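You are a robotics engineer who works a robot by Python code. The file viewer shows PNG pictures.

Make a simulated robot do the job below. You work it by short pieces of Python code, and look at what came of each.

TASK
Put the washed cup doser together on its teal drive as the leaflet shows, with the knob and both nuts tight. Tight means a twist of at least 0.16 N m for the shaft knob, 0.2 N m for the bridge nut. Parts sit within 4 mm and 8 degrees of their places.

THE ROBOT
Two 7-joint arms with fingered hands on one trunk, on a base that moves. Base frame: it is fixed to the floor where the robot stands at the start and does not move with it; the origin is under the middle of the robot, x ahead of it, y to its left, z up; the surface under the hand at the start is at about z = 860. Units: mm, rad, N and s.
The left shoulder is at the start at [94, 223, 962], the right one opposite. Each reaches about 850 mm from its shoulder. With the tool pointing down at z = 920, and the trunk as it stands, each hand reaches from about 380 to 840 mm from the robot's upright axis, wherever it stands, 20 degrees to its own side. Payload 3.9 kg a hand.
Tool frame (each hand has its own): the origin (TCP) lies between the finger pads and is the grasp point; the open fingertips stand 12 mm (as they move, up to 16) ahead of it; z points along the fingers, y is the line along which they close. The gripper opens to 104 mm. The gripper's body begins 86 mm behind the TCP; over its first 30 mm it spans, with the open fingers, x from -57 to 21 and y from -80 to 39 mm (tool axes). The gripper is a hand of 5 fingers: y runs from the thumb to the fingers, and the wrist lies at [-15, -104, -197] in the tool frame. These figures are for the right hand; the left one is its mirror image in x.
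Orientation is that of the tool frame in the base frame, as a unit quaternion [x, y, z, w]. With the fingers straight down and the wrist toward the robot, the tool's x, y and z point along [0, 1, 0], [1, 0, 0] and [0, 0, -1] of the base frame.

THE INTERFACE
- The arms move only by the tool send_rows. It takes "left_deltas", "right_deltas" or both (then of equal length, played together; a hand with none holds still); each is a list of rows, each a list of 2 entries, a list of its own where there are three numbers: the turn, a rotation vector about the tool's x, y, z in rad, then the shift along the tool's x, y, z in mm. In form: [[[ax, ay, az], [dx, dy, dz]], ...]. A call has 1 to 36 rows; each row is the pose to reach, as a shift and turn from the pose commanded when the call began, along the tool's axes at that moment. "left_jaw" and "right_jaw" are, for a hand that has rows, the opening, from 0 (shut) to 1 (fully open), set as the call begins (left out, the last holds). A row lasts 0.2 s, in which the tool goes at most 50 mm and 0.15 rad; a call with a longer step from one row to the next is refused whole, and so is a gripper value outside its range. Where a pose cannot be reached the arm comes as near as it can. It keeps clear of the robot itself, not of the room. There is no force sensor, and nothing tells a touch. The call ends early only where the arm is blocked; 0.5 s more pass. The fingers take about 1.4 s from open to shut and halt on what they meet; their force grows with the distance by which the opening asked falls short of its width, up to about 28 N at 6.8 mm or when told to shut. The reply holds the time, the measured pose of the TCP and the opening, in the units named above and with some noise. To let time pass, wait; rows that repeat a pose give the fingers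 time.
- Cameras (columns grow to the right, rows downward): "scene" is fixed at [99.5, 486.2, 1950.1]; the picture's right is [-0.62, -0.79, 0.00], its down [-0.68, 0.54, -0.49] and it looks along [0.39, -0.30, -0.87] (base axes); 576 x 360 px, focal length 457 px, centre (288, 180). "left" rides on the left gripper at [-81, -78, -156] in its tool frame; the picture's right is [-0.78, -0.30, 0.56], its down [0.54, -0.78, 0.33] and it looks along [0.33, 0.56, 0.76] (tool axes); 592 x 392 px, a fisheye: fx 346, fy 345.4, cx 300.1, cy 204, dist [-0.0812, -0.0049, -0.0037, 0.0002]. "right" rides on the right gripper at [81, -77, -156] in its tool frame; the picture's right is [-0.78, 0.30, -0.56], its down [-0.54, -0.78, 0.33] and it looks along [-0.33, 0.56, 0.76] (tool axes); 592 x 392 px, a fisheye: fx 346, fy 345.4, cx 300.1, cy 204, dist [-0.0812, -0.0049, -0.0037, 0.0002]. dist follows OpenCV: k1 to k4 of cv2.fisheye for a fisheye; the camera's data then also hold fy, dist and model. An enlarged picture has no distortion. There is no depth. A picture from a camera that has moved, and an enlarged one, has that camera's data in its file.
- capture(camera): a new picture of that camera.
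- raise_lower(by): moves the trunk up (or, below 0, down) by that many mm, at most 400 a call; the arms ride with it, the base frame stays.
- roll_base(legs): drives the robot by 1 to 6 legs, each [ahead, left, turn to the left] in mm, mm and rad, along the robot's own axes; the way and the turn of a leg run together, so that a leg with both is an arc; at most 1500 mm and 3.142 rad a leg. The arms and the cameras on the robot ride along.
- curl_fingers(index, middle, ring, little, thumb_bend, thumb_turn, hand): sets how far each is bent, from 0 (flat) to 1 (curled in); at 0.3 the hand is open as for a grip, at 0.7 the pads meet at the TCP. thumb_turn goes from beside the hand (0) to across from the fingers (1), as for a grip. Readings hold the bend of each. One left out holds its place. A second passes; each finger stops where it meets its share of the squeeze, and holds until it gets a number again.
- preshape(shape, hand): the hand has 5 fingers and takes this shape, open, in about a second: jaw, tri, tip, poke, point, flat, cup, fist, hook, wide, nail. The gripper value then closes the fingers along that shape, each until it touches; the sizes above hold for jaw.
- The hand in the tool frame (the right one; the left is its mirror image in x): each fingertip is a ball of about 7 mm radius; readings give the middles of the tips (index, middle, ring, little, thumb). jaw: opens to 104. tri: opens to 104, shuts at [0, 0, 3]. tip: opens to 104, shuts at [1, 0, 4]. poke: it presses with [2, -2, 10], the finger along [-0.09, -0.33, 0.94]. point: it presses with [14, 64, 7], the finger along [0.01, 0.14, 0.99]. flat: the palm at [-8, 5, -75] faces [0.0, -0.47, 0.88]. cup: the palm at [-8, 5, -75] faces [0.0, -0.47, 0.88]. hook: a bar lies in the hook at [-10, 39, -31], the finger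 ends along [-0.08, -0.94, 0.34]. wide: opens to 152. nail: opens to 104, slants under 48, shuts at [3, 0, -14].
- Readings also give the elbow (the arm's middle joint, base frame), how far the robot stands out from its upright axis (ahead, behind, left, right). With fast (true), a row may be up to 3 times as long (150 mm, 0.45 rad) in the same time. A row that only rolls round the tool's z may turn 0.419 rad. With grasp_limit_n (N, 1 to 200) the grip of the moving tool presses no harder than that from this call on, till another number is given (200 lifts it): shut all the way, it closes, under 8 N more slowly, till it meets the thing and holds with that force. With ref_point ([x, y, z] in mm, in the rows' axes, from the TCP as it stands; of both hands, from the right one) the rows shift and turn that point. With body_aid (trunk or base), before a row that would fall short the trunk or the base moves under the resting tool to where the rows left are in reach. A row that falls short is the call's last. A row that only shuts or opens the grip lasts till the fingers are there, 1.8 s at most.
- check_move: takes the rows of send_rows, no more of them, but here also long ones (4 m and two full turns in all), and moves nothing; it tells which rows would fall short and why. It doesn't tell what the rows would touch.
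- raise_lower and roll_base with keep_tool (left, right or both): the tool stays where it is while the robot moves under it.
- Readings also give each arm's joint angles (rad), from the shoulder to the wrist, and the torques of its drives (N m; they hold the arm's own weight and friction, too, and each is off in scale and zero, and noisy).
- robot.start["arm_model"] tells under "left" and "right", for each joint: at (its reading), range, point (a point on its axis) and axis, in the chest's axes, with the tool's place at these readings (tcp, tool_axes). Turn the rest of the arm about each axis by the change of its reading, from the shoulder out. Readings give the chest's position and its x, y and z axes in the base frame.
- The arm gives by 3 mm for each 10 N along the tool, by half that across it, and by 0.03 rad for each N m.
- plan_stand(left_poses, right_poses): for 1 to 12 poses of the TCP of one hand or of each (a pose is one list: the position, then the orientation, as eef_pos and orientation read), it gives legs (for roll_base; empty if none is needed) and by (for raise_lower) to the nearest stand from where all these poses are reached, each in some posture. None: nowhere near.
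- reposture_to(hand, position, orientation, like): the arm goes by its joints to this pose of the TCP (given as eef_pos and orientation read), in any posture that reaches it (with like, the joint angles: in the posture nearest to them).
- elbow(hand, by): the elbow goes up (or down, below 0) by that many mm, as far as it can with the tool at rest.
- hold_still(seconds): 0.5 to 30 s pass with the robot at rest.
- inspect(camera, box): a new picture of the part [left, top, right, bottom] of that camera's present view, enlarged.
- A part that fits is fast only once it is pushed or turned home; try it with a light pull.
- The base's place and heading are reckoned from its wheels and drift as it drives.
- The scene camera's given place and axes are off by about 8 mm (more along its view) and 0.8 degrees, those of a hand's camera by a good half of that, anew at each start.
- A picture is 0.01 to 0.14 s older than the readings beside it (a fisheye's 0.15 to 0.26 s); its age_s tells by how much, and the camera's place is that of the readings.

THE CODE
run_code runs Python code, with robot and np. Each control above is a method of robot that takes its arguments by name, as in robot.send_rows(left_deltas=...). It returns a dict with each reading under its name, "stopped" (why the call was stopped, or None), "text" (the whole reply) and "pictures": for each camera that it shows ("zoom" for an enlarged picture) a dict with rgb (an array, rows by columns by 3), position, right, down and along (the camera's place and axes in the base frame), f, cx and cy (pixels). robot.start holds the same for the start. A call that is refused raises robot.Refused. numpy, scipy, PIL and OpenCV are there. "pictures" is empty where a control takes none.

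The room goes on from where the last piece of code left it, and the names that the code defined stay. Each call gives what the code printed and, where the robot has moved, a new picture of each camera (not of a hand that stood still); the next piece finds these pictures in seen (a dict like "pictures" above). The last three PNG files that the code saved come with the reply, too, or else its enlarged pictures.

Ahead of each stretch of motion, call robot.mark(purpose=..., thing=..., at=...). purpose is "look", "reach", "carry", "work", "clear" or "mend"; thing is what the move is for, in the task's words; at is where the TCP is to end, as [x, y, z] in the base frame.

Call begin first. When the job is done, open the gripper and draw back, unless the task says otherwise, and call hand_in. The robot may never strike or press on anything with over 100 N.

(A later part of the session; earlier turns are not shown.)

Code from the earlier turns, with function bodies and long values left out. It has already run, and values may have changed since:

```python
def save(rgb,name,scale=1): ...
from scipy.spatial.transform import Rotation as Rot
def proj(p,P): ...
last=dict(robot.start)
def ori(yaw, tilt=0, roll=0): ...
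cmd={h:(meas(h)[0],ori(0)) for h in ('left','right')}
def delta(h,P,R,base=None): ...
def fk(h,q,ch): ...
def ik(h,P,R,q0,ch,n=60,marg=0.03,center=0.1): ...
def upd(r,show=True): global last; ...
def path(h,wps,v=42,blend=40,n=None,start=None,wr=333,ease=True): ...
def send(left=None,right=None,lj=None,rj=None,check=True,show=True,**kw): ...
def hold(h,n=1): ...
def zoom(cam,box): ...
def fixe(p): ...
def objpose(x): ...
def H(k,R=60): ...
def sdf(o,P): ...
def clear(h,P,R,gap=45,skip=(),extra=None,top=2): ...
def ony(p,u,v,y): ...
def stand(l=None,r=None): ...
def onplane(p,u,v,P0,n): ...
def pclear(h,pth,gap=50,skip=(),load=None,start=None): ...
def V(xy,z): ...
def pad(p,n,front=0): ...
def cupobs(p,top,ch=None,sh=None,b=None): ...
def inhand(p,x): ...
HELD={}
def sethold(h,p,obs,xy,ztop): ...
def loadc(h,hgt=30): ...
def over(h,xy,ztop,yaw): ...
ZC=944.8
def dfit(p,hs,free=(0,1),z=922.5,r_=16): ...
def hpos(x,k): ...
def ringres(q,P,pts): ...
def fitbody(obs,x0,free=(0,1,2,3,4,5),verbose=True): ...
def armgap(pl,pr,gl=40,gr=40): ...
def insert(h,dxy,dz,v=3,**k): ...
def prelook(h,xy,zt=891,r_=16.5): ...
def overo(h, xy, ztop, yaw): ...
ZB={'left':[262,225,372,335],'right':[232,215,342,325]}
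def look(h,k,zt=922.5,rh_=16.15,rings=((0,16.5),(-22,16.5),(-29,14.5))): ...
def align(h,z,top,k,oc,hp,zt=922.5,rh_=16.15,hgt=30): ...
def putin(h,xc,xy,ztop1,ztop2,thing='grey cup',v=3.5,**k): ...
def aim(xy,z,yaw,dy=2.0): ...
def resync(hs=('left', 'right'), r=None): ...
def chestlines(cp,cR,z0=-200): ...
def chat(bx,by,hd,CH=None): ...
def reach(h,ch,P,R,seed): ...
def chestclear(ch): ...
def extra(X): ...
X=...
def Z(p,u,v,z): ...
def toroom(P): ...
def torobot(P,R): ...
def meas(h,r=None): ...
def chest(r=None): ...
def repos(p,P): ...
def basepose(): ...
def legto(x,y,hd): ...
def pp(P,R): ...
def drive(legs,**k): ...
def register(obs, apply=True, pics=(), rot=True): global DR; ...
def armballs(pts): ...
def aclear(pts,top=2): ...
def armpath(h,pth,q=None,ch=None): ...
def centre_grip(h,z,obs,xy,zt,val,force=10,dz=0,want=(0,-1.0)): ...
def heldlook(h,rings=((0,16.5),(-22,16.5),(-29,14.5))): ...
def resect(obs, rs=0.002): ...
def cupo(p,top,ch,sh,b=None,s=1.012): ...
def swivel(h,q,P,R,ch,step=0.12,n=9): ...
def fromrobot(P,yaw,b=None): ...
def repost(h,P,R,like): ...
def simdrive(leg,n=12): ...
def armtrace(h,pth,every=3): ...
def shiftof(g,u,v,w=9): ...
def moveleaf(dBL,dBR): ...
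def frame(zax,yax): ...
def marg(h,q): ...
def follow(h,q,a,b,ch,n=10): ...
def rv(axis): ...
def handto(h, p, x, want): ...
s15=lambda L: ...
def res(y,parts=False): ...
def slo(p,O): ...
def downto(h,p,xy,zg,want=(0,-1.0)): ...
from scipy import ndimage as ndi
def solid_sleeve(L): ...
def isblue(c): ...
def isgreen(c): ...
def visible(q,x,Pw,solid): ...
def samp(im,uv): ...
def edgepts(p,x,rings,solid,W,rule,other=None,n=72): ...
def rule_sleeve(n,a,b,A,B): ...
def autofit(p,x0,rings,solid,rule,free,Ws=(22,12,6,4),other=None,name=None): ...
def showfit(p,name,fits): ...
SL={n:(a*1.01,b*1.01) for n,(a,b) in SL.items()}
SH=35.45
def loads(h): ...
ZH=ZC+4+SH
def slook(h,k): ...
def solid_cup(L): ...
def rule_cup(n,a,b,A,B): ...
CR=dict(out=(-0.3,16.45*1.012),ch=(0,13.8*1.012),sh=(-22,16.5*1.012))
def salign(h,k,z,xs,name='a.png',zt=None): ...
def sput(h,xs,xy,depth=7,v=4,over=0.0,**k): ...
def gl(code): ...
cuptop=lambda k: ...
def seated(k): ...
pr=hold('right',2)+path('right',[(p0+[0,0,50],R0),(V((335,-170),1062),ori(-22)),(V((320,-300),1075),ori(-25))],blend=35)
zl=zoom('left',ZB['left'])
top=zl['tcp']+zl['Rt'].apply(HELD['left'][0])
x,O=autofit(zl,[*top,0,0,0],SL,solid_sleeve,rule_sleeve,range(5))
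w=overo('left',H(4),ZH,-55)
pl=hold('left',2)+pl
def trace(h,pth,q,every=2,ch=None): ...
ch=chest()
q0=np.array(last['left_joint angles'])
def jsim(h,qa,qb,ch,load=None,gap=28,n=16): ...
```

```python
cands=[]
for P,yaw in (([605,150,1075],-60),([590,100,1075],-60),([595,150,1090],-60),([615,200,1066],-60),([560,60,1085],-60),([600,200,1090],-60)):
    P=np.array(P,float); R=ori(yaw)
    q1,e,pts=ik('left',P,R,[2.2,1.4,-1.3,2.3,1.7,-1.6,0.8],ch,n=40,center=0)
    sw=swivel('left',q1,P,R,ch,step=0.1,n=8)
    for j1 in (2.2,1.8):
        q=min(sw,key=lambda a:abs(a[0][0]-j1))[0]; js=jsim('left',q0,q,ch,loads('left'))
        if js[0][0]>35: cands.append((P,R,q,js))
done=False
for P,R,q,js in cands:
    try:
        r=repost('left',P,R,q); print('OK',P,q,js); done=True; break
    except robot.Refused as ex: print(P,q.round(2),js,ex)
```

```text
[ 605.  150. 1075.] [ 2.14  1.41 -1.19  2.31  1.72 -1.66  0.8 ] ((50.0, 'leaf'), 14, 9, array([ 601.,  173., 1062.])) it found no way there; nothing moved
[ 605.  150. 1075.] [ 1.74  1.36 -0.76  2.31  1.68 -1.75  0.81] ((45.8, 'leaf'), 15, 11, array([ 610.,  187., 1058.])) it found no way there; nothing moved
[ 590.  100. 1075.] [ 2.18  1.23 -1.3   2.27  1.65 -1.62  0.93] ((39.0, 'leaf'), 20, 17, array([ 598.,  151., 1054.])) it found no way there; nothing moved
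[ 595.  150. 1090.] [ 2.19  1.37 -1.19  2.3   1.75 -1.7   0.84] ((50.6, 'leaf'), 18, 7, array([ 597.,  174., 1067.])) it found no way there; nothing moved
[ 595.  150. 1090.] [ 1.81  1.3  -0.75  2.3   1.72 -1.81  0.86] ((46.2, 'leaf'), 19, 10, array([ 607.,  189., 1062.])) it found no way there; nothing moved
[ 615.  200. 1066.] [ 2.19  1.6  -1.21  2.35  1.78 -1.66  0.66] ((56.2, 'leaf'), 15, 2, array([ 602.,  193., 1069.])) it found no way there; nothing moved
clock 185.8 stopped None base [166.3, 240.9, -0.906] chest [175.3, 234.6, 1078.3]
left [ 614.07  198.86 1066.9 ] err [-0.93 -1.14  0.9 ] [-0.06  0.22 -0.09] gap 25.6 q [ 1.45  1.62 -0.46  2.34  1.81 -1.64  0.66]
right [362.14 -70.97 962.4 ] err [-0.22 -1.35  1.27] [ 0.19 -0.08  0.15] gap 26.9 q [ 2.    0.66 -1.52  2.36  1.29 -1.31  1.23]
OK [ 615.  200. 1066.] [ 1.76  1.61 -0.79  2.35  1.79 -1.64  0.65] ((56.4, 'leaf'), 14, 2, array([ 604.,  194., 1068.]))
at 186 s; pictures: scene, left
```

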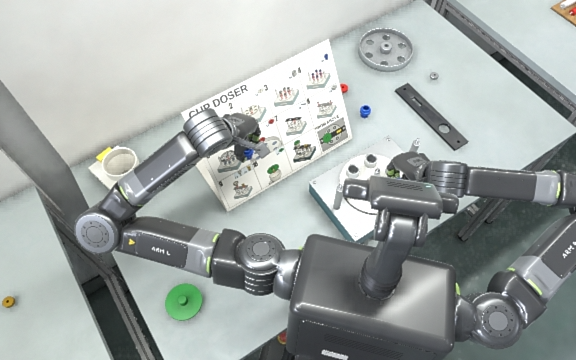

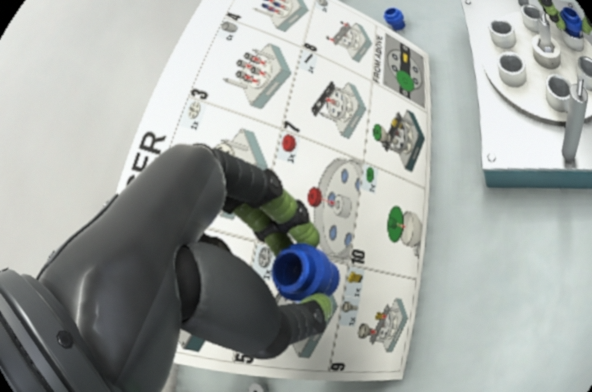

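```python
zl=zoom('left',ZB['left']); top=zl['tcp']+zl['Rt'].apply(HELD['left'][0]); x,O=autofit(zl,[*top,0,0,0],SL,solid_sleeve,rule_sleeve,range(5)); HELD['left']=inhand(zl,x); print(HELD['left'])
w=overo('left',H(4),ZH,-55)
pl=path('left',[(V((595,120),1066),ori(-60)),(V((470,-80),1050),ori(-56)),(w[0]+[0,0,30],w[1]),w],blend=40,v=34)
pclear('left',pl,26,skip=('c4',),load=loads('left')); armtrace('left',pl,2); armgap(pl,pr)
print(robot.check_move(left_deltas=[delta('left',*x_) for x_ in pl])['text']); save(zl['rgb'],'a.png')
```

```text
fit [ 614.81  199.49 1078.95   -0.13    0.06] {'bore': (68, -0.0, 0.2), 'cham': (17, 0.9, 0.7), 'base': (22, 0.9, 0.6), 'ctop': (22, -0.9, 1.2), 'cbot': (12, -1.4, 1.1), 'bot': (26, 0.2, 0.3)}
(array([  0.73,   0.09, -12.91]), array([-0.  , -0.01, -1.  ]))
left 15 rows, clear [(11.1, 'postR', 14), (16.7, 'studR', 14), (21.7, 'sc3', 14), (24.1, 's3', 14)]
0 [ 612.  188. 1066.] [ 1.4  1.5 -0.4  2.3  1.8 -1.7  0.7] 0 [ 645.  521. 1086.] [(118, 'funnel')]
2 [ 597.  133. 1066.] [ 1.5  1.2 -0.5  2.3  1.6 -1.9  0.9] 0 [ 690.  421. 1067.] [(58, 'funnel')]
4 [ 566.   73. 1062.] [ 1.6  0.9 -0.7  2.3  1.5 -2.   1.1] 0 [ 700.  334. 1074.] [(6, 'leaf')]
6 [ 530.   16. 1058.] [ 1.7  0.7 -0.9  2.2  1.4 -2.   1.2] 0 [ 691.  267. 1093.] [(-16, 'leaf')]
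8 [ 494.  -42. 1053.] [ 1.8  0.5 -1.   2.1  1.3 -2.   1.3] 0 [ 669.  204. 1105.] [(5, 'leaf')]
10 [ 451.  -88. 1034.] [ 1.8  0.3 -1.1  2.   1.2 -2.   1.4] 0 [ 638.  152. 1105.] [(29, 'leaf')]
12 [ 413. -106.  993.] [ 1.7  0.2 -1.2  2.   1.1 -1.9  1.5] 0 [ 617.  123. 1087.] [(37, 'leaf')]
14 [ 409. -108.  971.] [ 1.7  0.2 -1.2  2.   1.  -1.9  1.5] 0 [ 616.  122. 1075.] [(31, 'leaf')]
hands apart (85, 11) 15
every row is in reach
left fingertips at the last pose, as now bent (base frame): [[419.0, -125.0, 968.0], [433.0, -116.0, 967.0], [433.0, -88.0, 1037.0], [442.0, -80.0, 1042.0], [402.0, -88.0, 968.0]]
at 186 s; pictures: scene, a.png
```

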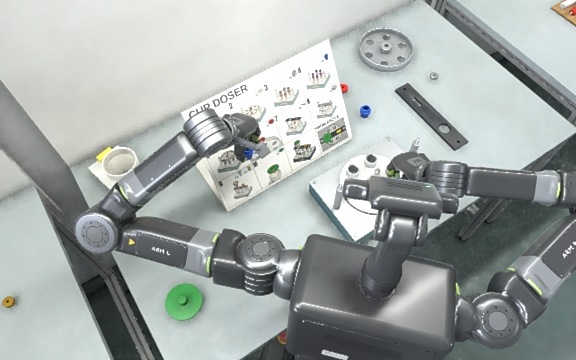

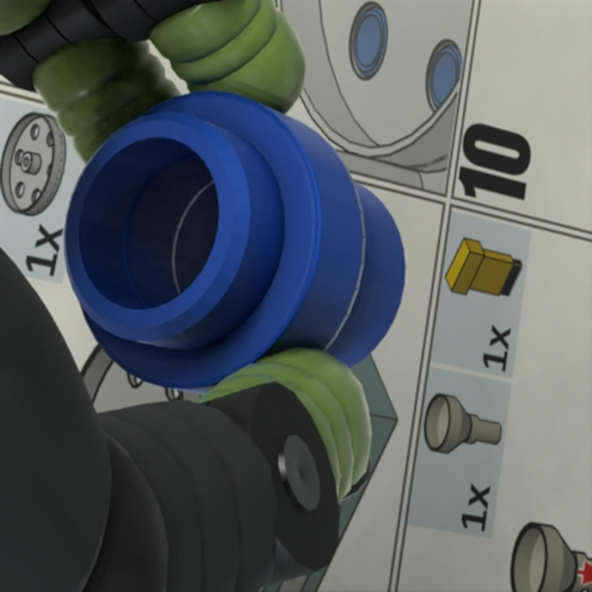

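```python
q0=np.array(last['left_joint angles']); ch=chest()
def summ(h,pth,q,ch=None):
    ch=ch or chest(); q=np.array(q); worst=0; cl=(999,); m6=0
    for i,(P,R) in enumerate(pth):
        q,e,pts=ik(h,P,R,q,ch,n=14,center=0.0); worst=max(worst,e); cl=min(cl,(*aclear(pts,1)[0],i)); m6=max(m6,abs(q[5]))
    return q,pts[3].round(),round(worst),cl,round(m6,2)
for zz,tl,rl in ((1066,0,0),(1120,0,0),(1150,0,0),(1100,-20,0),(1100,0,20),(1100,0,-20),(1100,20,0)):
    p_=path('left',[(V((590,110),zz),ori(-60,tl,rl)),(V((470,-70),zz-10),ori(-56,tl,rl)),(w[0]+[0,0,40],w[1]),w],blend=40,v=34)
    print(zz,tl,rl,summ('left',p_,q0))
A=(V((595,125),1070),ori(-60)); qA=summ('left',path('left',[A]),q0)[0]
p_=path('left',[(V((470,-80),1050),ori(-56)),(w[0]+[0,0,30],w[1]),w],blend=40,v=34,start=A)
for q,pts in sorted(swivel('left',qA,*A,ch,step=0.1,n=8),key=lambda a:a[1][3][2]): print(q.round(2),pts[3].round(),summ('left',p_,q))
```

```text
1066 0 0 (array([ 1.71,  0.24, -1.25,  2.03,  1.05, -1.91,  1.54]), array([ 617.,  123., 1080.]), 0, (-18, 'leaf', 6), np.float64(1.98))
1120 0 0 (array([ 1.78,  0.26, -1.31,  2.03,  1.1 , -1.85,  1.58]), array([ 621.,  128., 1100.]), 0, (11, 'leaf', 6), np.float64(1.98))
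1150 0 0 (array([ 1.83,  0.28, -1.36,  2.03,  1.13, -1.8 ,  1.6 ]), array([ 622.,  132., 1115.]), 0, (28, 'leaf', 6), np.float64(1.98))
1100 -20 0 (array([ 1.94,  0.29, -1.47,  2.03,  1.21, -1.69,  1.65]), array([ 622.,  141., 1149.]), 0, (27, 'leaf', 6), np.float64(1.98))
1100 0 20 (array([ 1.93,  0.29, -1.46,  2.03,  1.2 , -1.7 ,  1.65]), array([ 622.,  141., 1146.]), 0, (56, 'leaf', 5), np.float64(1.98))
1100 0 -20 (array([ 1.73,  0.25, -1.27,  2.03,  1.07, -1.89,  1.56]), array([ 619.,  125., 1087.]), 0, (-22, 'leaf', 8), np.float64(1.9))
1100 20 0 (array([ 1.7 ,  0.24, -1.24,  2.03,  1.04, -1.92,  1.53]), array([ 617.,  122., 1076.]), 0, (-13, 'leaf', 7), np.float64(1.98))
[ 1.5   1.1  -0.44  2.31  1.57 -1.98  0.9 ] [ 695.  393. 1059.] (array([ 1.69,  0.24, -1.23,  2.03,  1.03, -1.93,  1.53]), array([ 616.,  122., 1075.]), 0, (-18, 'leaf', 3), np.float64(1.98))
[ 1.55  1.14 -0.51  2.31  1.59 -1.93  0.9 ] [ 693.  404. 1067.] (array([ 1.69,  0.24, -1.23,  2.03,  1.03, -1.93,  1.53]), array([ 616.,  122., 1075.]), 0, (-18, 'leaf', 3), np.float64(1.98))
[ 1.65  1.2  -0.64  2.31  1.61 -1.85  0.9 ] [ 689.  422. 1082.] (array([ 1.7 ,  0.24, -1.24,  2.03,  1.04, -1.92,  1.53]), array([ 617.,  122., 1076.]), 0, (-14, 'leaf', 3), np.float64(1.97))
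[ 1.76  1.25 -0.78  2.31  1.64 -1.79  0.9 ] [ 685.  435. 1094.] (array([ 1.76,  0.26, -1.3 ,  2.03,  1.09, -1.86,  1.57]), array([ 620.,  127., 1096.]), 0, (-4, 'leaf', 4), np.float64(1.9))
[ 1.89  1.28 -0.92  2.31  1.65 -1.74  0.89] [ 681.  446. 1105.] (array([ 1.84,  0.28, -1.37,  2.03,  1.14, -1.79,  1.61]), array([ 622.,  133., 1119.]), 0, (7, 'leaf', 4), np.float64(1.82))
[ 2.01  1.3  -1.07  2.31  1.67 -1.69  0.89] [ 676.  455. 1114.] (array([ 1.92,  0.29, -1.45,  2.03,  1.19, -1.71,  1.64]), array([ 622.,  140., 1142.]), 0, (22, 'leaf', 4), np.float64(1.75))
[ 2.14  1.32 -1.22  2.31  1.68 -1.65  0.88] [ 672.  462. 1122.] (array([ 2.01,  0.3 , -1.53,  2.03,  1.24, -1.63,  1.67]), array([ 619.,  146., 1168.]), 0, (39, 'leaf', 4), np.float64(1.66))
[ 2.27  1.33 -1.36  2.31  1.7  -1.62  0.88] [ 668.  468. 1130.] (array([ 2.1 ,  0.3 , -1.62,  2.03,  1.3 , -1.54,  1.7 ]), array([ 613.,  153., 1193.]), 0, (58, 'leaf', 4), np.float64(1.61))
[ 2.41  1.33 -1.51  2.31  1.71 -1.58  0.88] [ 664.  474. 1137.] (array([ 2.19,  0.29, -1.71,  2.03,  1.35, -1.44,  1.72]), array([ 605.,  161., 1219.]), 0, (79, 'leaf', 4), np.float64(1.57))
[ 2.54  1.33 -1.65  2.31  1.72 -1.55  0.87] [ 660.  479. 1144.] (array([ 2.28,  0.27, -1.8 ,  2.03,  1.39, -1.35,  1.74]), array([ 593.,  168., 1243.]), 0, (101, 'leaf', 4), np.float64(1.53))
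[ 2.67  1.33 -1.8   2.31  1.73 -1.51  0.87] [ 656.  485. 1152.] (array([ 2.37,  0.25, -1.89,  2.03,  1.44, -1.25,  1.76]), array([ 578.,  174., 1267.]), 0, (120, 'studL', 12), np.float64(1.5))
[ 2.8   1.32 -1.94  2.31  1.74 -1.48  0.86] [ 651.  490. 1159.] (array([ 2.46,  0.22, -1.97,  2.03,  1.49, -1.16,  1.77]), array([ 561.,  181., 1289.]), 0, (122, 'studL', 12), np.float64(1.45))
[ 2.93  1.3  -2.09  2.31  1.76 -1.44  0.85] [ 645.  495. 1168.] (array([ 2.54,  0.18, -2.05,  2.03,  1.54, -1.06,  1.78]), array([ 542.,  186., 1308.]), 0, (122, 'studL', 12), np.float64(1.41))
at 186 s; pictures: none, as the robot has not moved
```

```python
qT=np.array([2.41,1.33,-1.51,2.31,1.71,-1.58,0.88]); print(jsim('left',q0,qT,ch,loads('left')))
try:
    r=repost('left',A[0],A[1],qT)
except robot.Refused as ex:
    print(ex); r=send(left=path('left',[A],v=40)); r=upd(robot.elbow(hand='left',by=70))
print(fk('left',last['left_joint angles'],chest())[2][3])
pl=hold('left',2)+path('left',[(V((470,-80),1050),ori(-56)),(w[0]+[0,0,30],w[1]),w],blend=40,v=34)
print(summ('left',pl,last['left_joint angles'])); armgap(pl,pr)
```

```text
((59.0, 'leaf'), 5, 3, array([ 601.,  154., 1064.]))
clock 188.3 stopped None base [166.2, 240.9, -0.906] chest [174.2, 233.8, 1079.0]
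left [ 595.87  126.01 1070.7 ] err [0.87 1.01 0.7 ] [0.3  0.2  0.16] gap 25.1 q [ 2.32  1.33 -1.41  2.31  1.7  -1.61  0.88]
right [362.24 -70.77 962.  ] err [-0.12 -1.15  0.87] [ 0.19 -0.08  0.15] gap 26.9 q [ 2.    0.66 -1.52  2.36  1.28 -1.31  1.23]
[ 665.68  469.95 1132.79]
(array([ 2.12,  0.3 , -1.65,  2.03,  1.31, -1.51,  1.71]), array([ 611.,  156., 1202.]), 0, (65, 'leaf', 7), np.float64(1.6))
hands apart (85, 11) 15
at 188 s; pictures: scene, left
```

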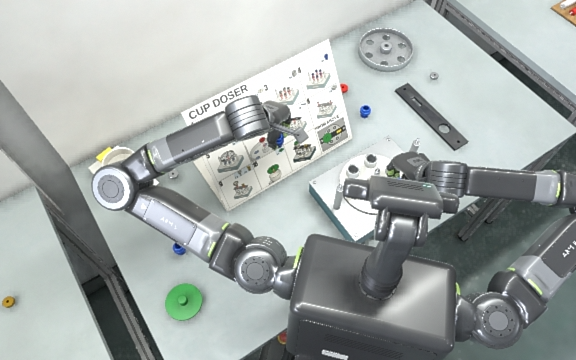

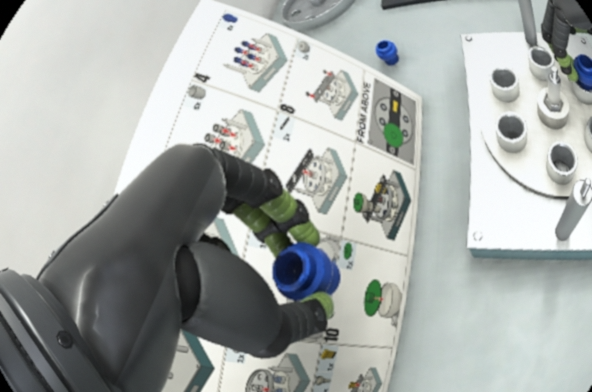

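```python
def reheld(h):
    p=zoom(h,ZB[h]); top=p['tcp']+p['Rt'].apply(HELD[h][0]); x,O=autofit(p,[*top,0,0,0],SL,solid_sleeve,rule_sleeve,range(5)); HELD[h]=inhand(p,x); print(h,HELD[h]); return p
reheld('left')
w=overo('left',H(4),ZH,-55)
pl=hold('left',3)+path('left',[(V((470,-80),1050),ori(-56)),(w[0]+[0,0,30],w[1]),w],blend=40,v=34)
pclear('left',pl,26,skip=('c4',),load=loads('left')); armgap(pl,pr)
robot.mark(purpose='carry',thing='blue sleeve',at=w[0].tolist())
r=send(left=pl,right=pr,rj=0.43)
z,xs,Os=slook('left',4); xs,xk,b=salign('left',4,z,xs)
```

```text
fit [ 595.7   125.36 1082.81    0.2    -0.23] {'bore': (68, -0.1, 0.2), 'cham': (17, 1.1, 0.8), 'base': (21, 0.9, 0.5), 'ctop': (24, -0.8, 1.1), 'cbot': (12, -1.2, 0.9), 'bot': (25, 0.2, 0.4)}
left (array([  0.21,   0.32, -12.9 ]), array([-0., -0., -1.]))
left 16 rows, clear [(11.7, 'postR', 15), (17.4, 'studR', 15), (21.8, 'sc3', 15), (24.1, 's3', 15)]
hands apart (85, 12) 16
clock 193.7 stopped None base [166.2, 240.9, -0.906] chest [172.1, 232.3, 1082.4]
left [ 409.05 -106.36  972.  ] err [-0.53  0.87  0.65] [ 0.13 -0.15 -0.2 ] gap 24.5 q [ 2.13  0.3  -1.66  2.05  1.31 -1.5   1.72]
right [ 319.84 -301.43 1073.8 ] err [-0.16 -1.43 -1.2 ] [-0.16  0.04  0.03] gap 44.4 q [ 2.04  0.93 -1.39  1.74  1.61 -1.37  0.39]
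fit [ 409.19 -107.28  983.95    1.11   -0.79] {'bore': (65, 0.0, 0.2), 'cham': (16, 0.7, 1.2), 'base': (13, 1.1, 0.4), 'ctop': (23, -0.6, 1.4), 'cbot': (12, -1.1, 0.8), 'bot': (18, 0.2, 0.7)}
in hand (array([  0.19,   0.52, -12.81]), array([-0.02,  0.  , -1.  ]))
fit [ 409.17 -107.27  983.97    1.11   -0.79] {'bore': (65, -0.0, 0.2), 'cham': (16, 0.7, 1.1), 'base': (13, 1.2, 0.5), 'ctop': (23, -0.6, 1.3), 'cbot': (12, -1.1, 0.8), 'bot': (18, 0.3, 0.7)}
fit [ 411.12 -107.8   944.8     0.      0.  ] {'out': (11, -0.6, 1.8), 'ch': (13, 0.4, 1.6), 'sh': (12, -0.4, 1.7)}
bottom [ 409.66 -106.59  948.53] cup [ 411.12 -107.8 ] corr [ 1.46 -1.21] gap 3.7 | cup by size [ 411.89 -107.97  943.16] corr [ 2.23 -1.38]
at 194 s; pictures: scene, right, left, a.png
```

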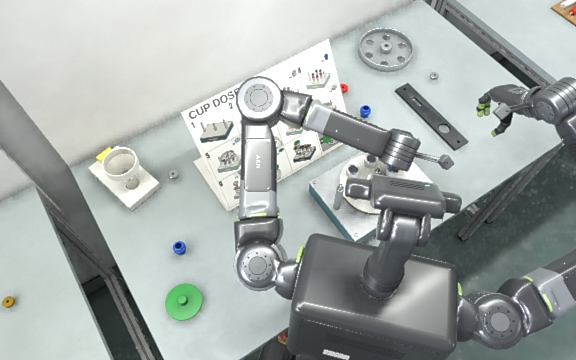

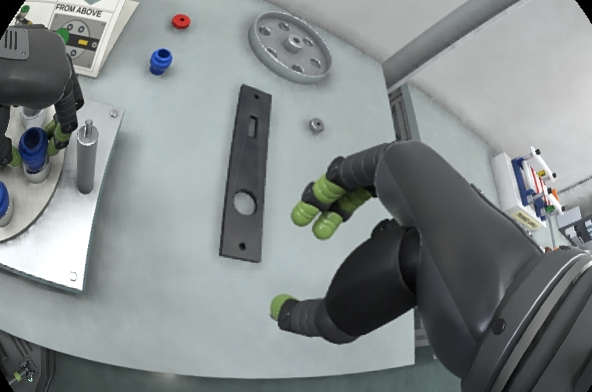

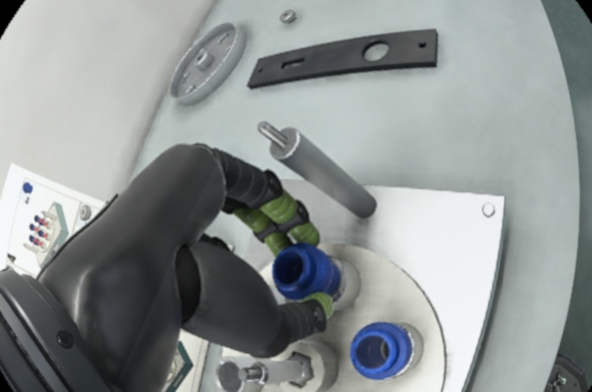

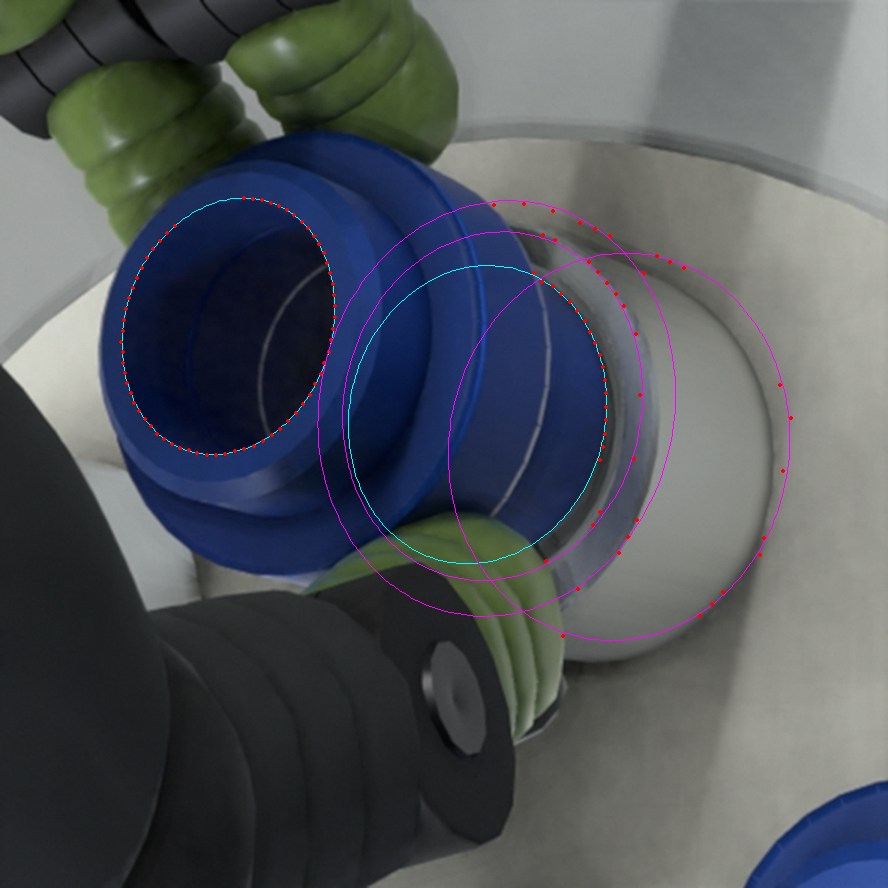

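```python
def coarse(p,x0,rings,solid,other=None,R_=7,step=0.4,dz=(0,),mask=None):
    q=fixe(p); im=ndi.gaussian_filter(p['rgb'].astype(float),(1.2,1.2,0)); g=im.mean(2)
    bad=ndi.binary_dilation(isblue(im)|isgreen(im),iterations=4) if mask is None else mask(im)
    gy,gx=np.gradient(g); t=np.linspace(0,2*np.pi,120,endpoint=False); e=np.c_[np.cos(t),np.sin(t),0*t]; P0,R=objpose(x0); Ps=[];Ns=[]
    for zz,r_ in rings.values():
        Pw=P0+R.apply(e*r_+[0,0,zz]); uv=proj(q,Pw); tg=np.roll(uv,-1,0)-np.roll(uv,1,0); nr=np.c_[tg[:,1],-tg[:,0]]; nr/=np.linalg.norm(nr,axis=1)[:,None]
        vis=visible(q,x0,Pw,solid)
        if other: vis&=visible(q,other[0],Pw,other[1])
        Ps.append(Pw[vis]); Ns.append(nr[vis])
    Ps=np.vstack(Ps); Ns=np.vstack(Ns); best=(-1,)
    for d3 in dz:
      for dx in np.arange(-R_,R_+.01,step):
        for dy in np.arange(-R_,R_+.01,step):
            uv=proj(q,Ps+[dx,dy,d3]); co=[uv[:,1],uv[:,0]]
            a=np.abs(ndi.map_coordinates(gx,co,order=1)*Ns[:,0]+ndi.map_coordinates(gy,co,order=1)*Ns[:,1]); a=np.minimum(a,4)*(1-ndi.map_coordinates(bad.astype(float),co,order=0))
            best=max(best,(a.mean(),dx,dy,d3))
    x=np.array(x0,float); x[:3]+=best[1:]; print('coarse',np.round(best,2)); return x
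def salign(h,k,z,xs,name='a.png',zt=None):
    xs,Os=autofit(z,xs,SL,solid_sleeve,rule_sleeve,range(5),Ws=(12,6,4))
    xk=coarse(z,[*H(k),ZC,0,0,0],CR,solid_cup,(xs,solid_sleeve))
    xk,Ok=autofit(z,xk,CR,solid_cup,rule_cup,(0,1),Ws=(6,5,4),other=(xs,solid_sleeve))
    x3,_=fitbody([(z,(0,0,CR[n][0]),CR[n][1],Ok[n]) for n in Ok],xk,free=(0,1,2),verbose=False)
    showfit(z,name,[(xs,{n:Os[n] for n in ('bore','bot') if n in Os},SL,(0,255,255)),(xk,Ok,CR,(255,0,255))])
    b=xs[:3]+objpose(xs)[1].apply([0,0,-SH]); print('bottom',b,'cup',xk[:2],'corr',xk[:2]-b[:2],'gap',(b[2]-ZC).round(1),'| cup by size',x3[:3],'corr',x3[:2]-b[:2]); return xs,xk,b
xs,xk,b=salign('left',4,z,xs)
zw=zoom('left',[220,110,500,390]); save(zw['rgb'],'b.png')
```

```text
fit [ 409.19 -107.28  983.95    1.1    -0.8 ] {'bore': (65, 0.0, 0.2), 'cham': (16, 0.7, 1.2), 'base': (13, 1.1, 0.5), 'ctop': (23, -0.6, 1.3), 'cbot': (12, -1.1, 0.7), 'bot': (18, 0.2, 0.7)}
coarse [2.25 3.   1.4  0.  ]
fit [ 412.87 -105.91  944.8     0.      0.  ] {'out': (14, -0.1, 1.2), 'ch': (22, -0.2, 2.2), 'sh': (35, 0.5, 0.9)}
bottom [ 409.68 -106.6   948.51] cup [ 412.87 -105.91] corr [3.19 0.68] gap 3.7 | cup by size [ 411.97 -105.8   946.73] corr [2.29 0.8 ]
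at 194 s; pictures: a.png, b.png
```

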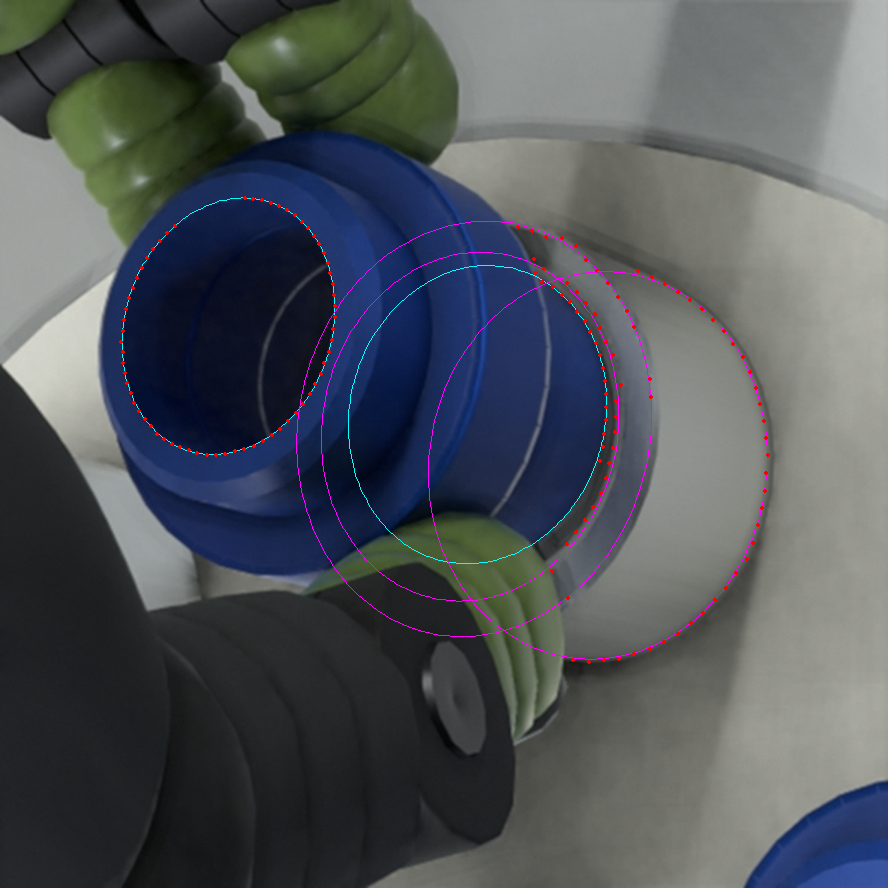

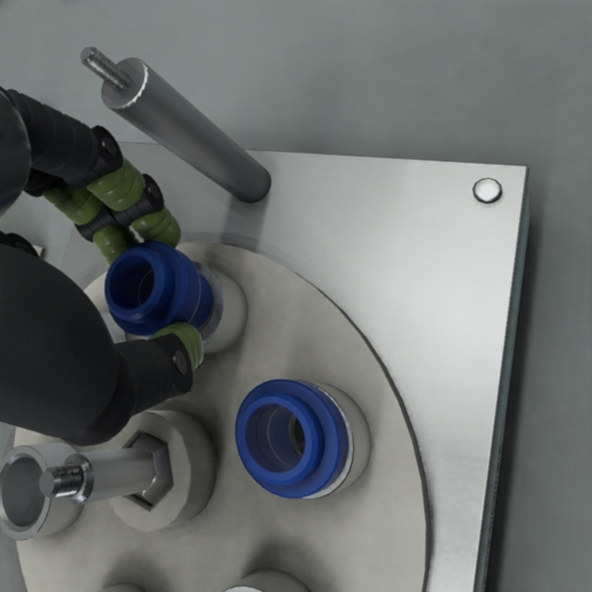

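```python
off=resect([(zw,X['sNR'],(487,189)),(zw,X['studR'],(88,54)),(zw,X['shaft'],(47,483))])
xs[:3]+=off
xs,xk,b=salign('left',4,z,xs)
x3,O3=autofit(zw,[*H(3),ZC+18,0,0,0],{n:SL[n] for n in ('bore','cham','ctop')},solid_sleeve,rule_sleeve,(0,1,2),Ws=(10,6,3))
```

```text
camera offset [-1.51 -0.92 -0.19] [ 0.04 -0.05 -0.01] [[-1, 1], [0, -1], [1, 0]]
fit [ 407.8  -108.13  983.85    1.14   -0.84] {'bore': (65, 0.0, 0.2), 'cham': (16, 0.7, 1.2), 'base': (13, 1.1, 0.4), 'ctop': (23, -0.6, 1.3), 'cbot': (12, -1.1, 0.8), 'bot': (18, 0.3, 0.7)}
coarse [2.31 1.4  0.6  0.  ]
fit [ 411.41 -106.68  944.8     0.      0.  ] {'out': (17, 0.7, 1.9), 'ch': (19, 0.2, 2.3), 'sh': (34, 0.2, 1.1)}
bottom [ 408.32 -107.42  948.41] cup [ 411.41 -106.68] corr [3.08 0.74] gap 3.6 | cup by size [ 410.81 -106.61  946.09] corr [2.49 0.81]
fit [361.52 -73.29 965.24   0.     0.  ] {'bore': (64, 0.1, 0.7), 'cham': (8, 2.4, 0.8), 'ctop': (69, -0.1, 0.5)}
at 194 s; pictures: a.png
```

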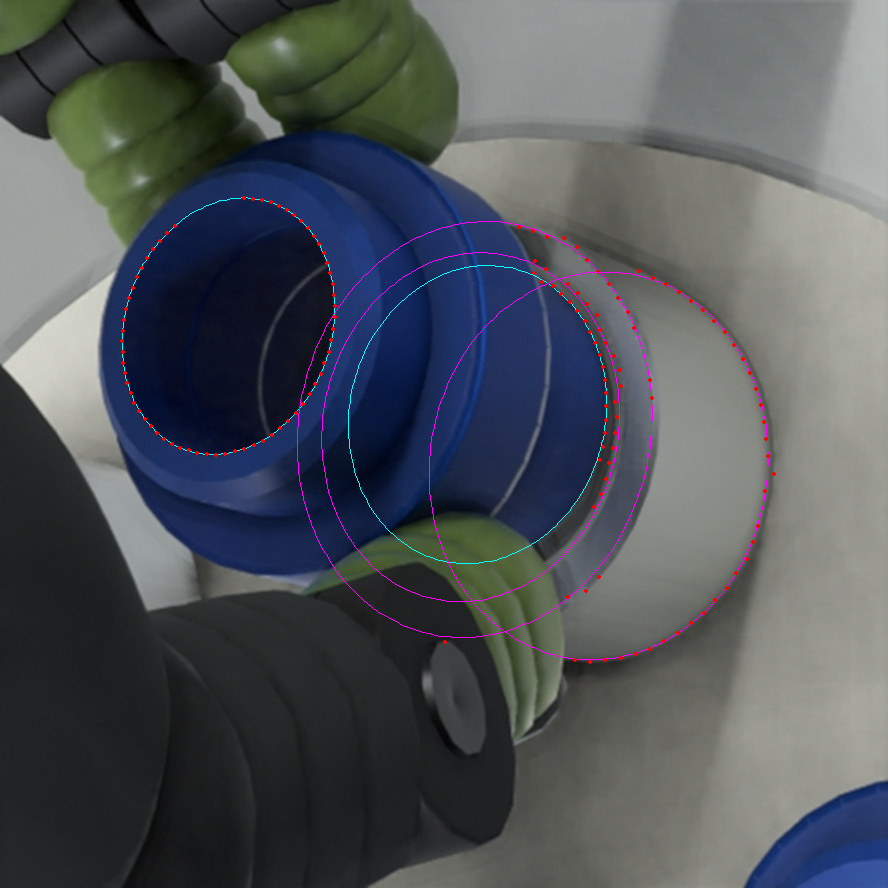

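```python
r=sput('left',xs,b[:2]+[2.6,0.7],over=0.3)
z,xs,Os=slook('left',4); save(z['rgb'],'a.png')
```

```text
clock 195.0 stopped None base [166.2, 240.9, -0.906] chest [171.9, 232.2, 1082.3]
left [ 412.77 -104.39  960.7 ] err [-0.04  1.6  -0.01] [ 0.19 -0.25 -0.08] gap 25.1 q [ 2.11  0.33 -1.67  2.08  1.26 -1.48  1.74]
right [ 319.23 -302.33 1074.  ] err [-0.77 -2.33 -1.  ] [-0.16  0.04  0.03] gap 44.4 q [ 2.04  0.93 -1.39  1.74  1.61 -1.37  0.39]
fit [ 414.72 -103.94  972.91   -3.23    3.54] {'bore': (68, -0.1, 0.4), 'cham': (21, 0.7, 1.2), 'base': (17, 1.2, 0.5), 'ctop': (18, -0.8, 1.4), 'cbot': (10, -0.6, 0.4)}
in hand (array([  1.73,   0.47, -12.46]), array([ 0.06, -0.01, -1.  ]))
at 195 s; pictures: scene, left, a.png
```

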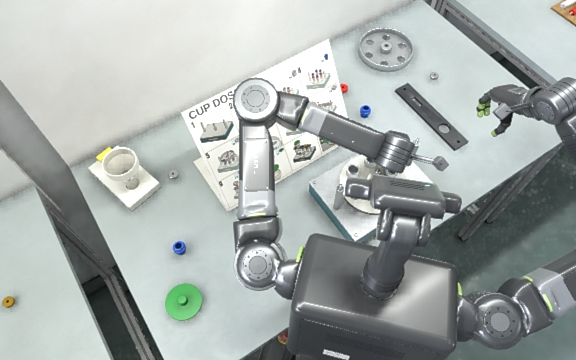

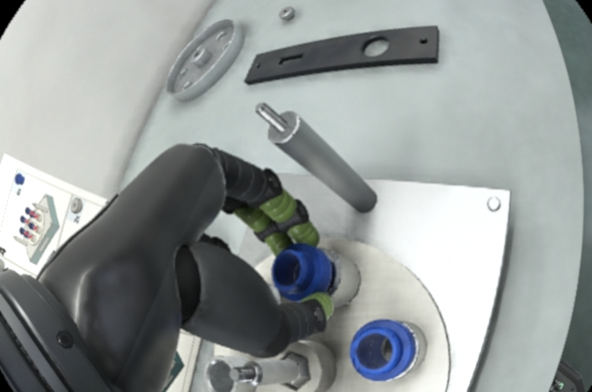

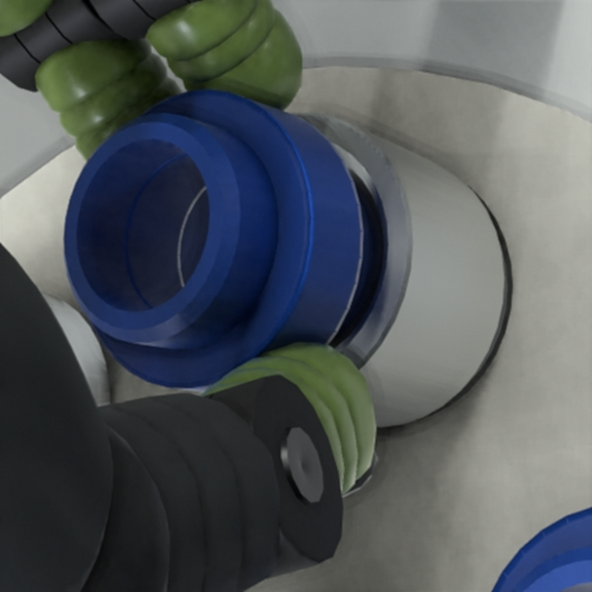

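```python
p0,R0=cmd['left']; w=(p0+[-1.6,-1.6,0.5],R0)
robot.mark(purpose='clear',thing='blue sleeve',at=w[0].tolist())
r=send(left=[w]*2,lj=0.42)
z=zoom('left',ZB['left']); x,O=autofit(z,[*H(4),ZC+18,0,0,0],{n:SL[n] for n in ('bore','cham','ctop','base')},solid_sleeve,rule_sleeve,range(5),Ws=(35,22,12,6,4)); save(z['rgb'],'a.png')
zr=zoom('right',[0,90,120,240]); save(zr['rgb'],'b.png')
```

```text
clock 196.0 stopped None base [166.3, 240.9, -0.906] chest [171.9, 232.2, 1082.4]
left [ 412.33 -108.19  964.  ] err [ 1.13 -0.6   2.79] [ 0.19 -0.25 -0.08] gap 32.2 q [ 2.11  0.32 -1.67  2.07  1.27 -1.48  1.74]
right [ 318.93 -302.42 1074.2 ] err [-1.07 -2.42 -0.8 ] [-0.16  0.04  0.03] gap 44.4 q [ 2.04  0.93 -1.39  1.74  1.61 -1.37  0.39]
fit [ 411.73 -108.65  966.81    2.31    2.24] {'bore': (72, 0.0, 0.3), 'cham': (24, 1.1, 1.2), 'ctop': (36, -0.9, 0.8), 'base': (15, 1.0, 0.5)}
at 196 s; pictures: scene, left, a.png, b.png
```

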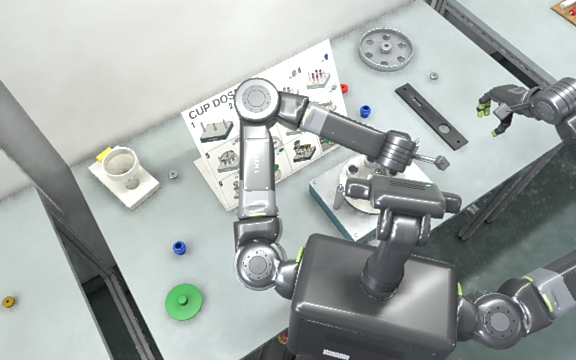

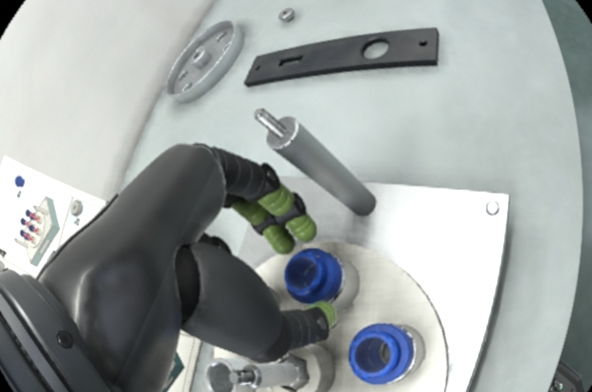

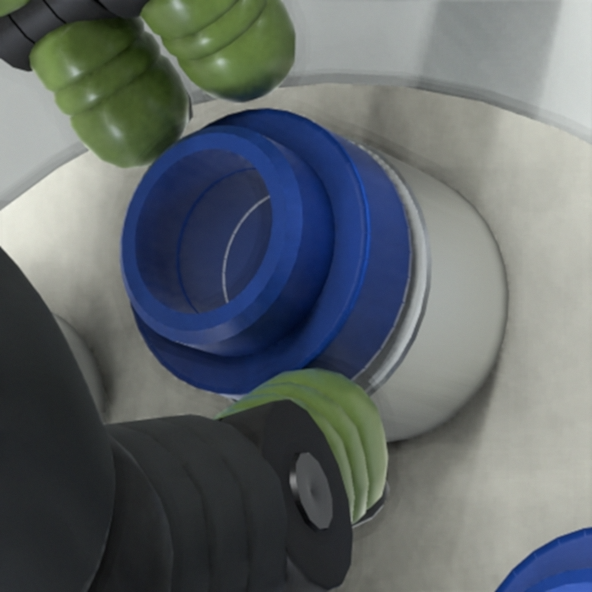

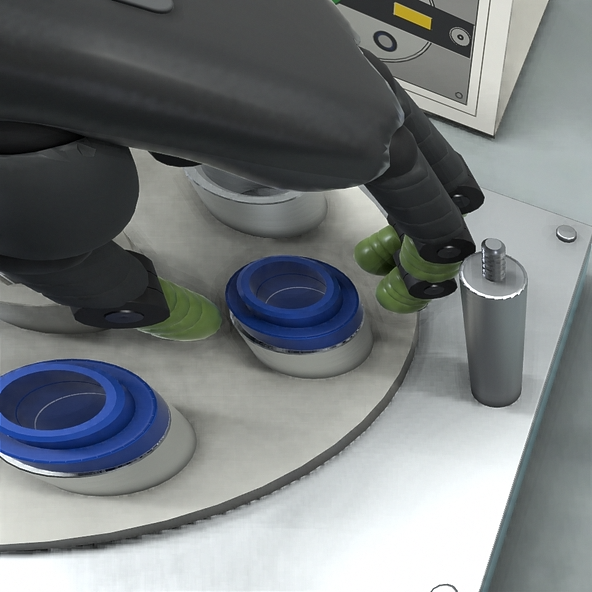

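```python
z1=zoom('left',[340,310,430,392]); save(z1['rgb'],'a.png',scale=1.5)
z2=zoom('right',[15,135,65,200]); save(z2['rgb'],'b.png',scale=1.5)
z3=zoom('right',[0,0,150,90]); save(z3['rgb'],'c.png',scale=1.5)
x,O=autofit(z1,[*H(3),ZC+20,0,0,0],{n:SL[n] for n in ('bore','cham','ctop','base')},solid_sleeve,rule_sleeve,range(5),Ws=(35,22,12,6,4))
import os; print([f for f in os.listdir('.') if f.endswith('png')][:80])
```

```text
fit [362.42 -73.46 965.79  -0.2    0.07] {'bore': (58, 0.7, 0.7), 'ctop': (65, -0.7, 0.8), 'base': (23, 1.7, 0.6)}
['r.png', 'a.png', 'c.png', 'd.png', 'l.png', 'b.png']
at 196 s; pictures: a.png, b.png, c.png
```

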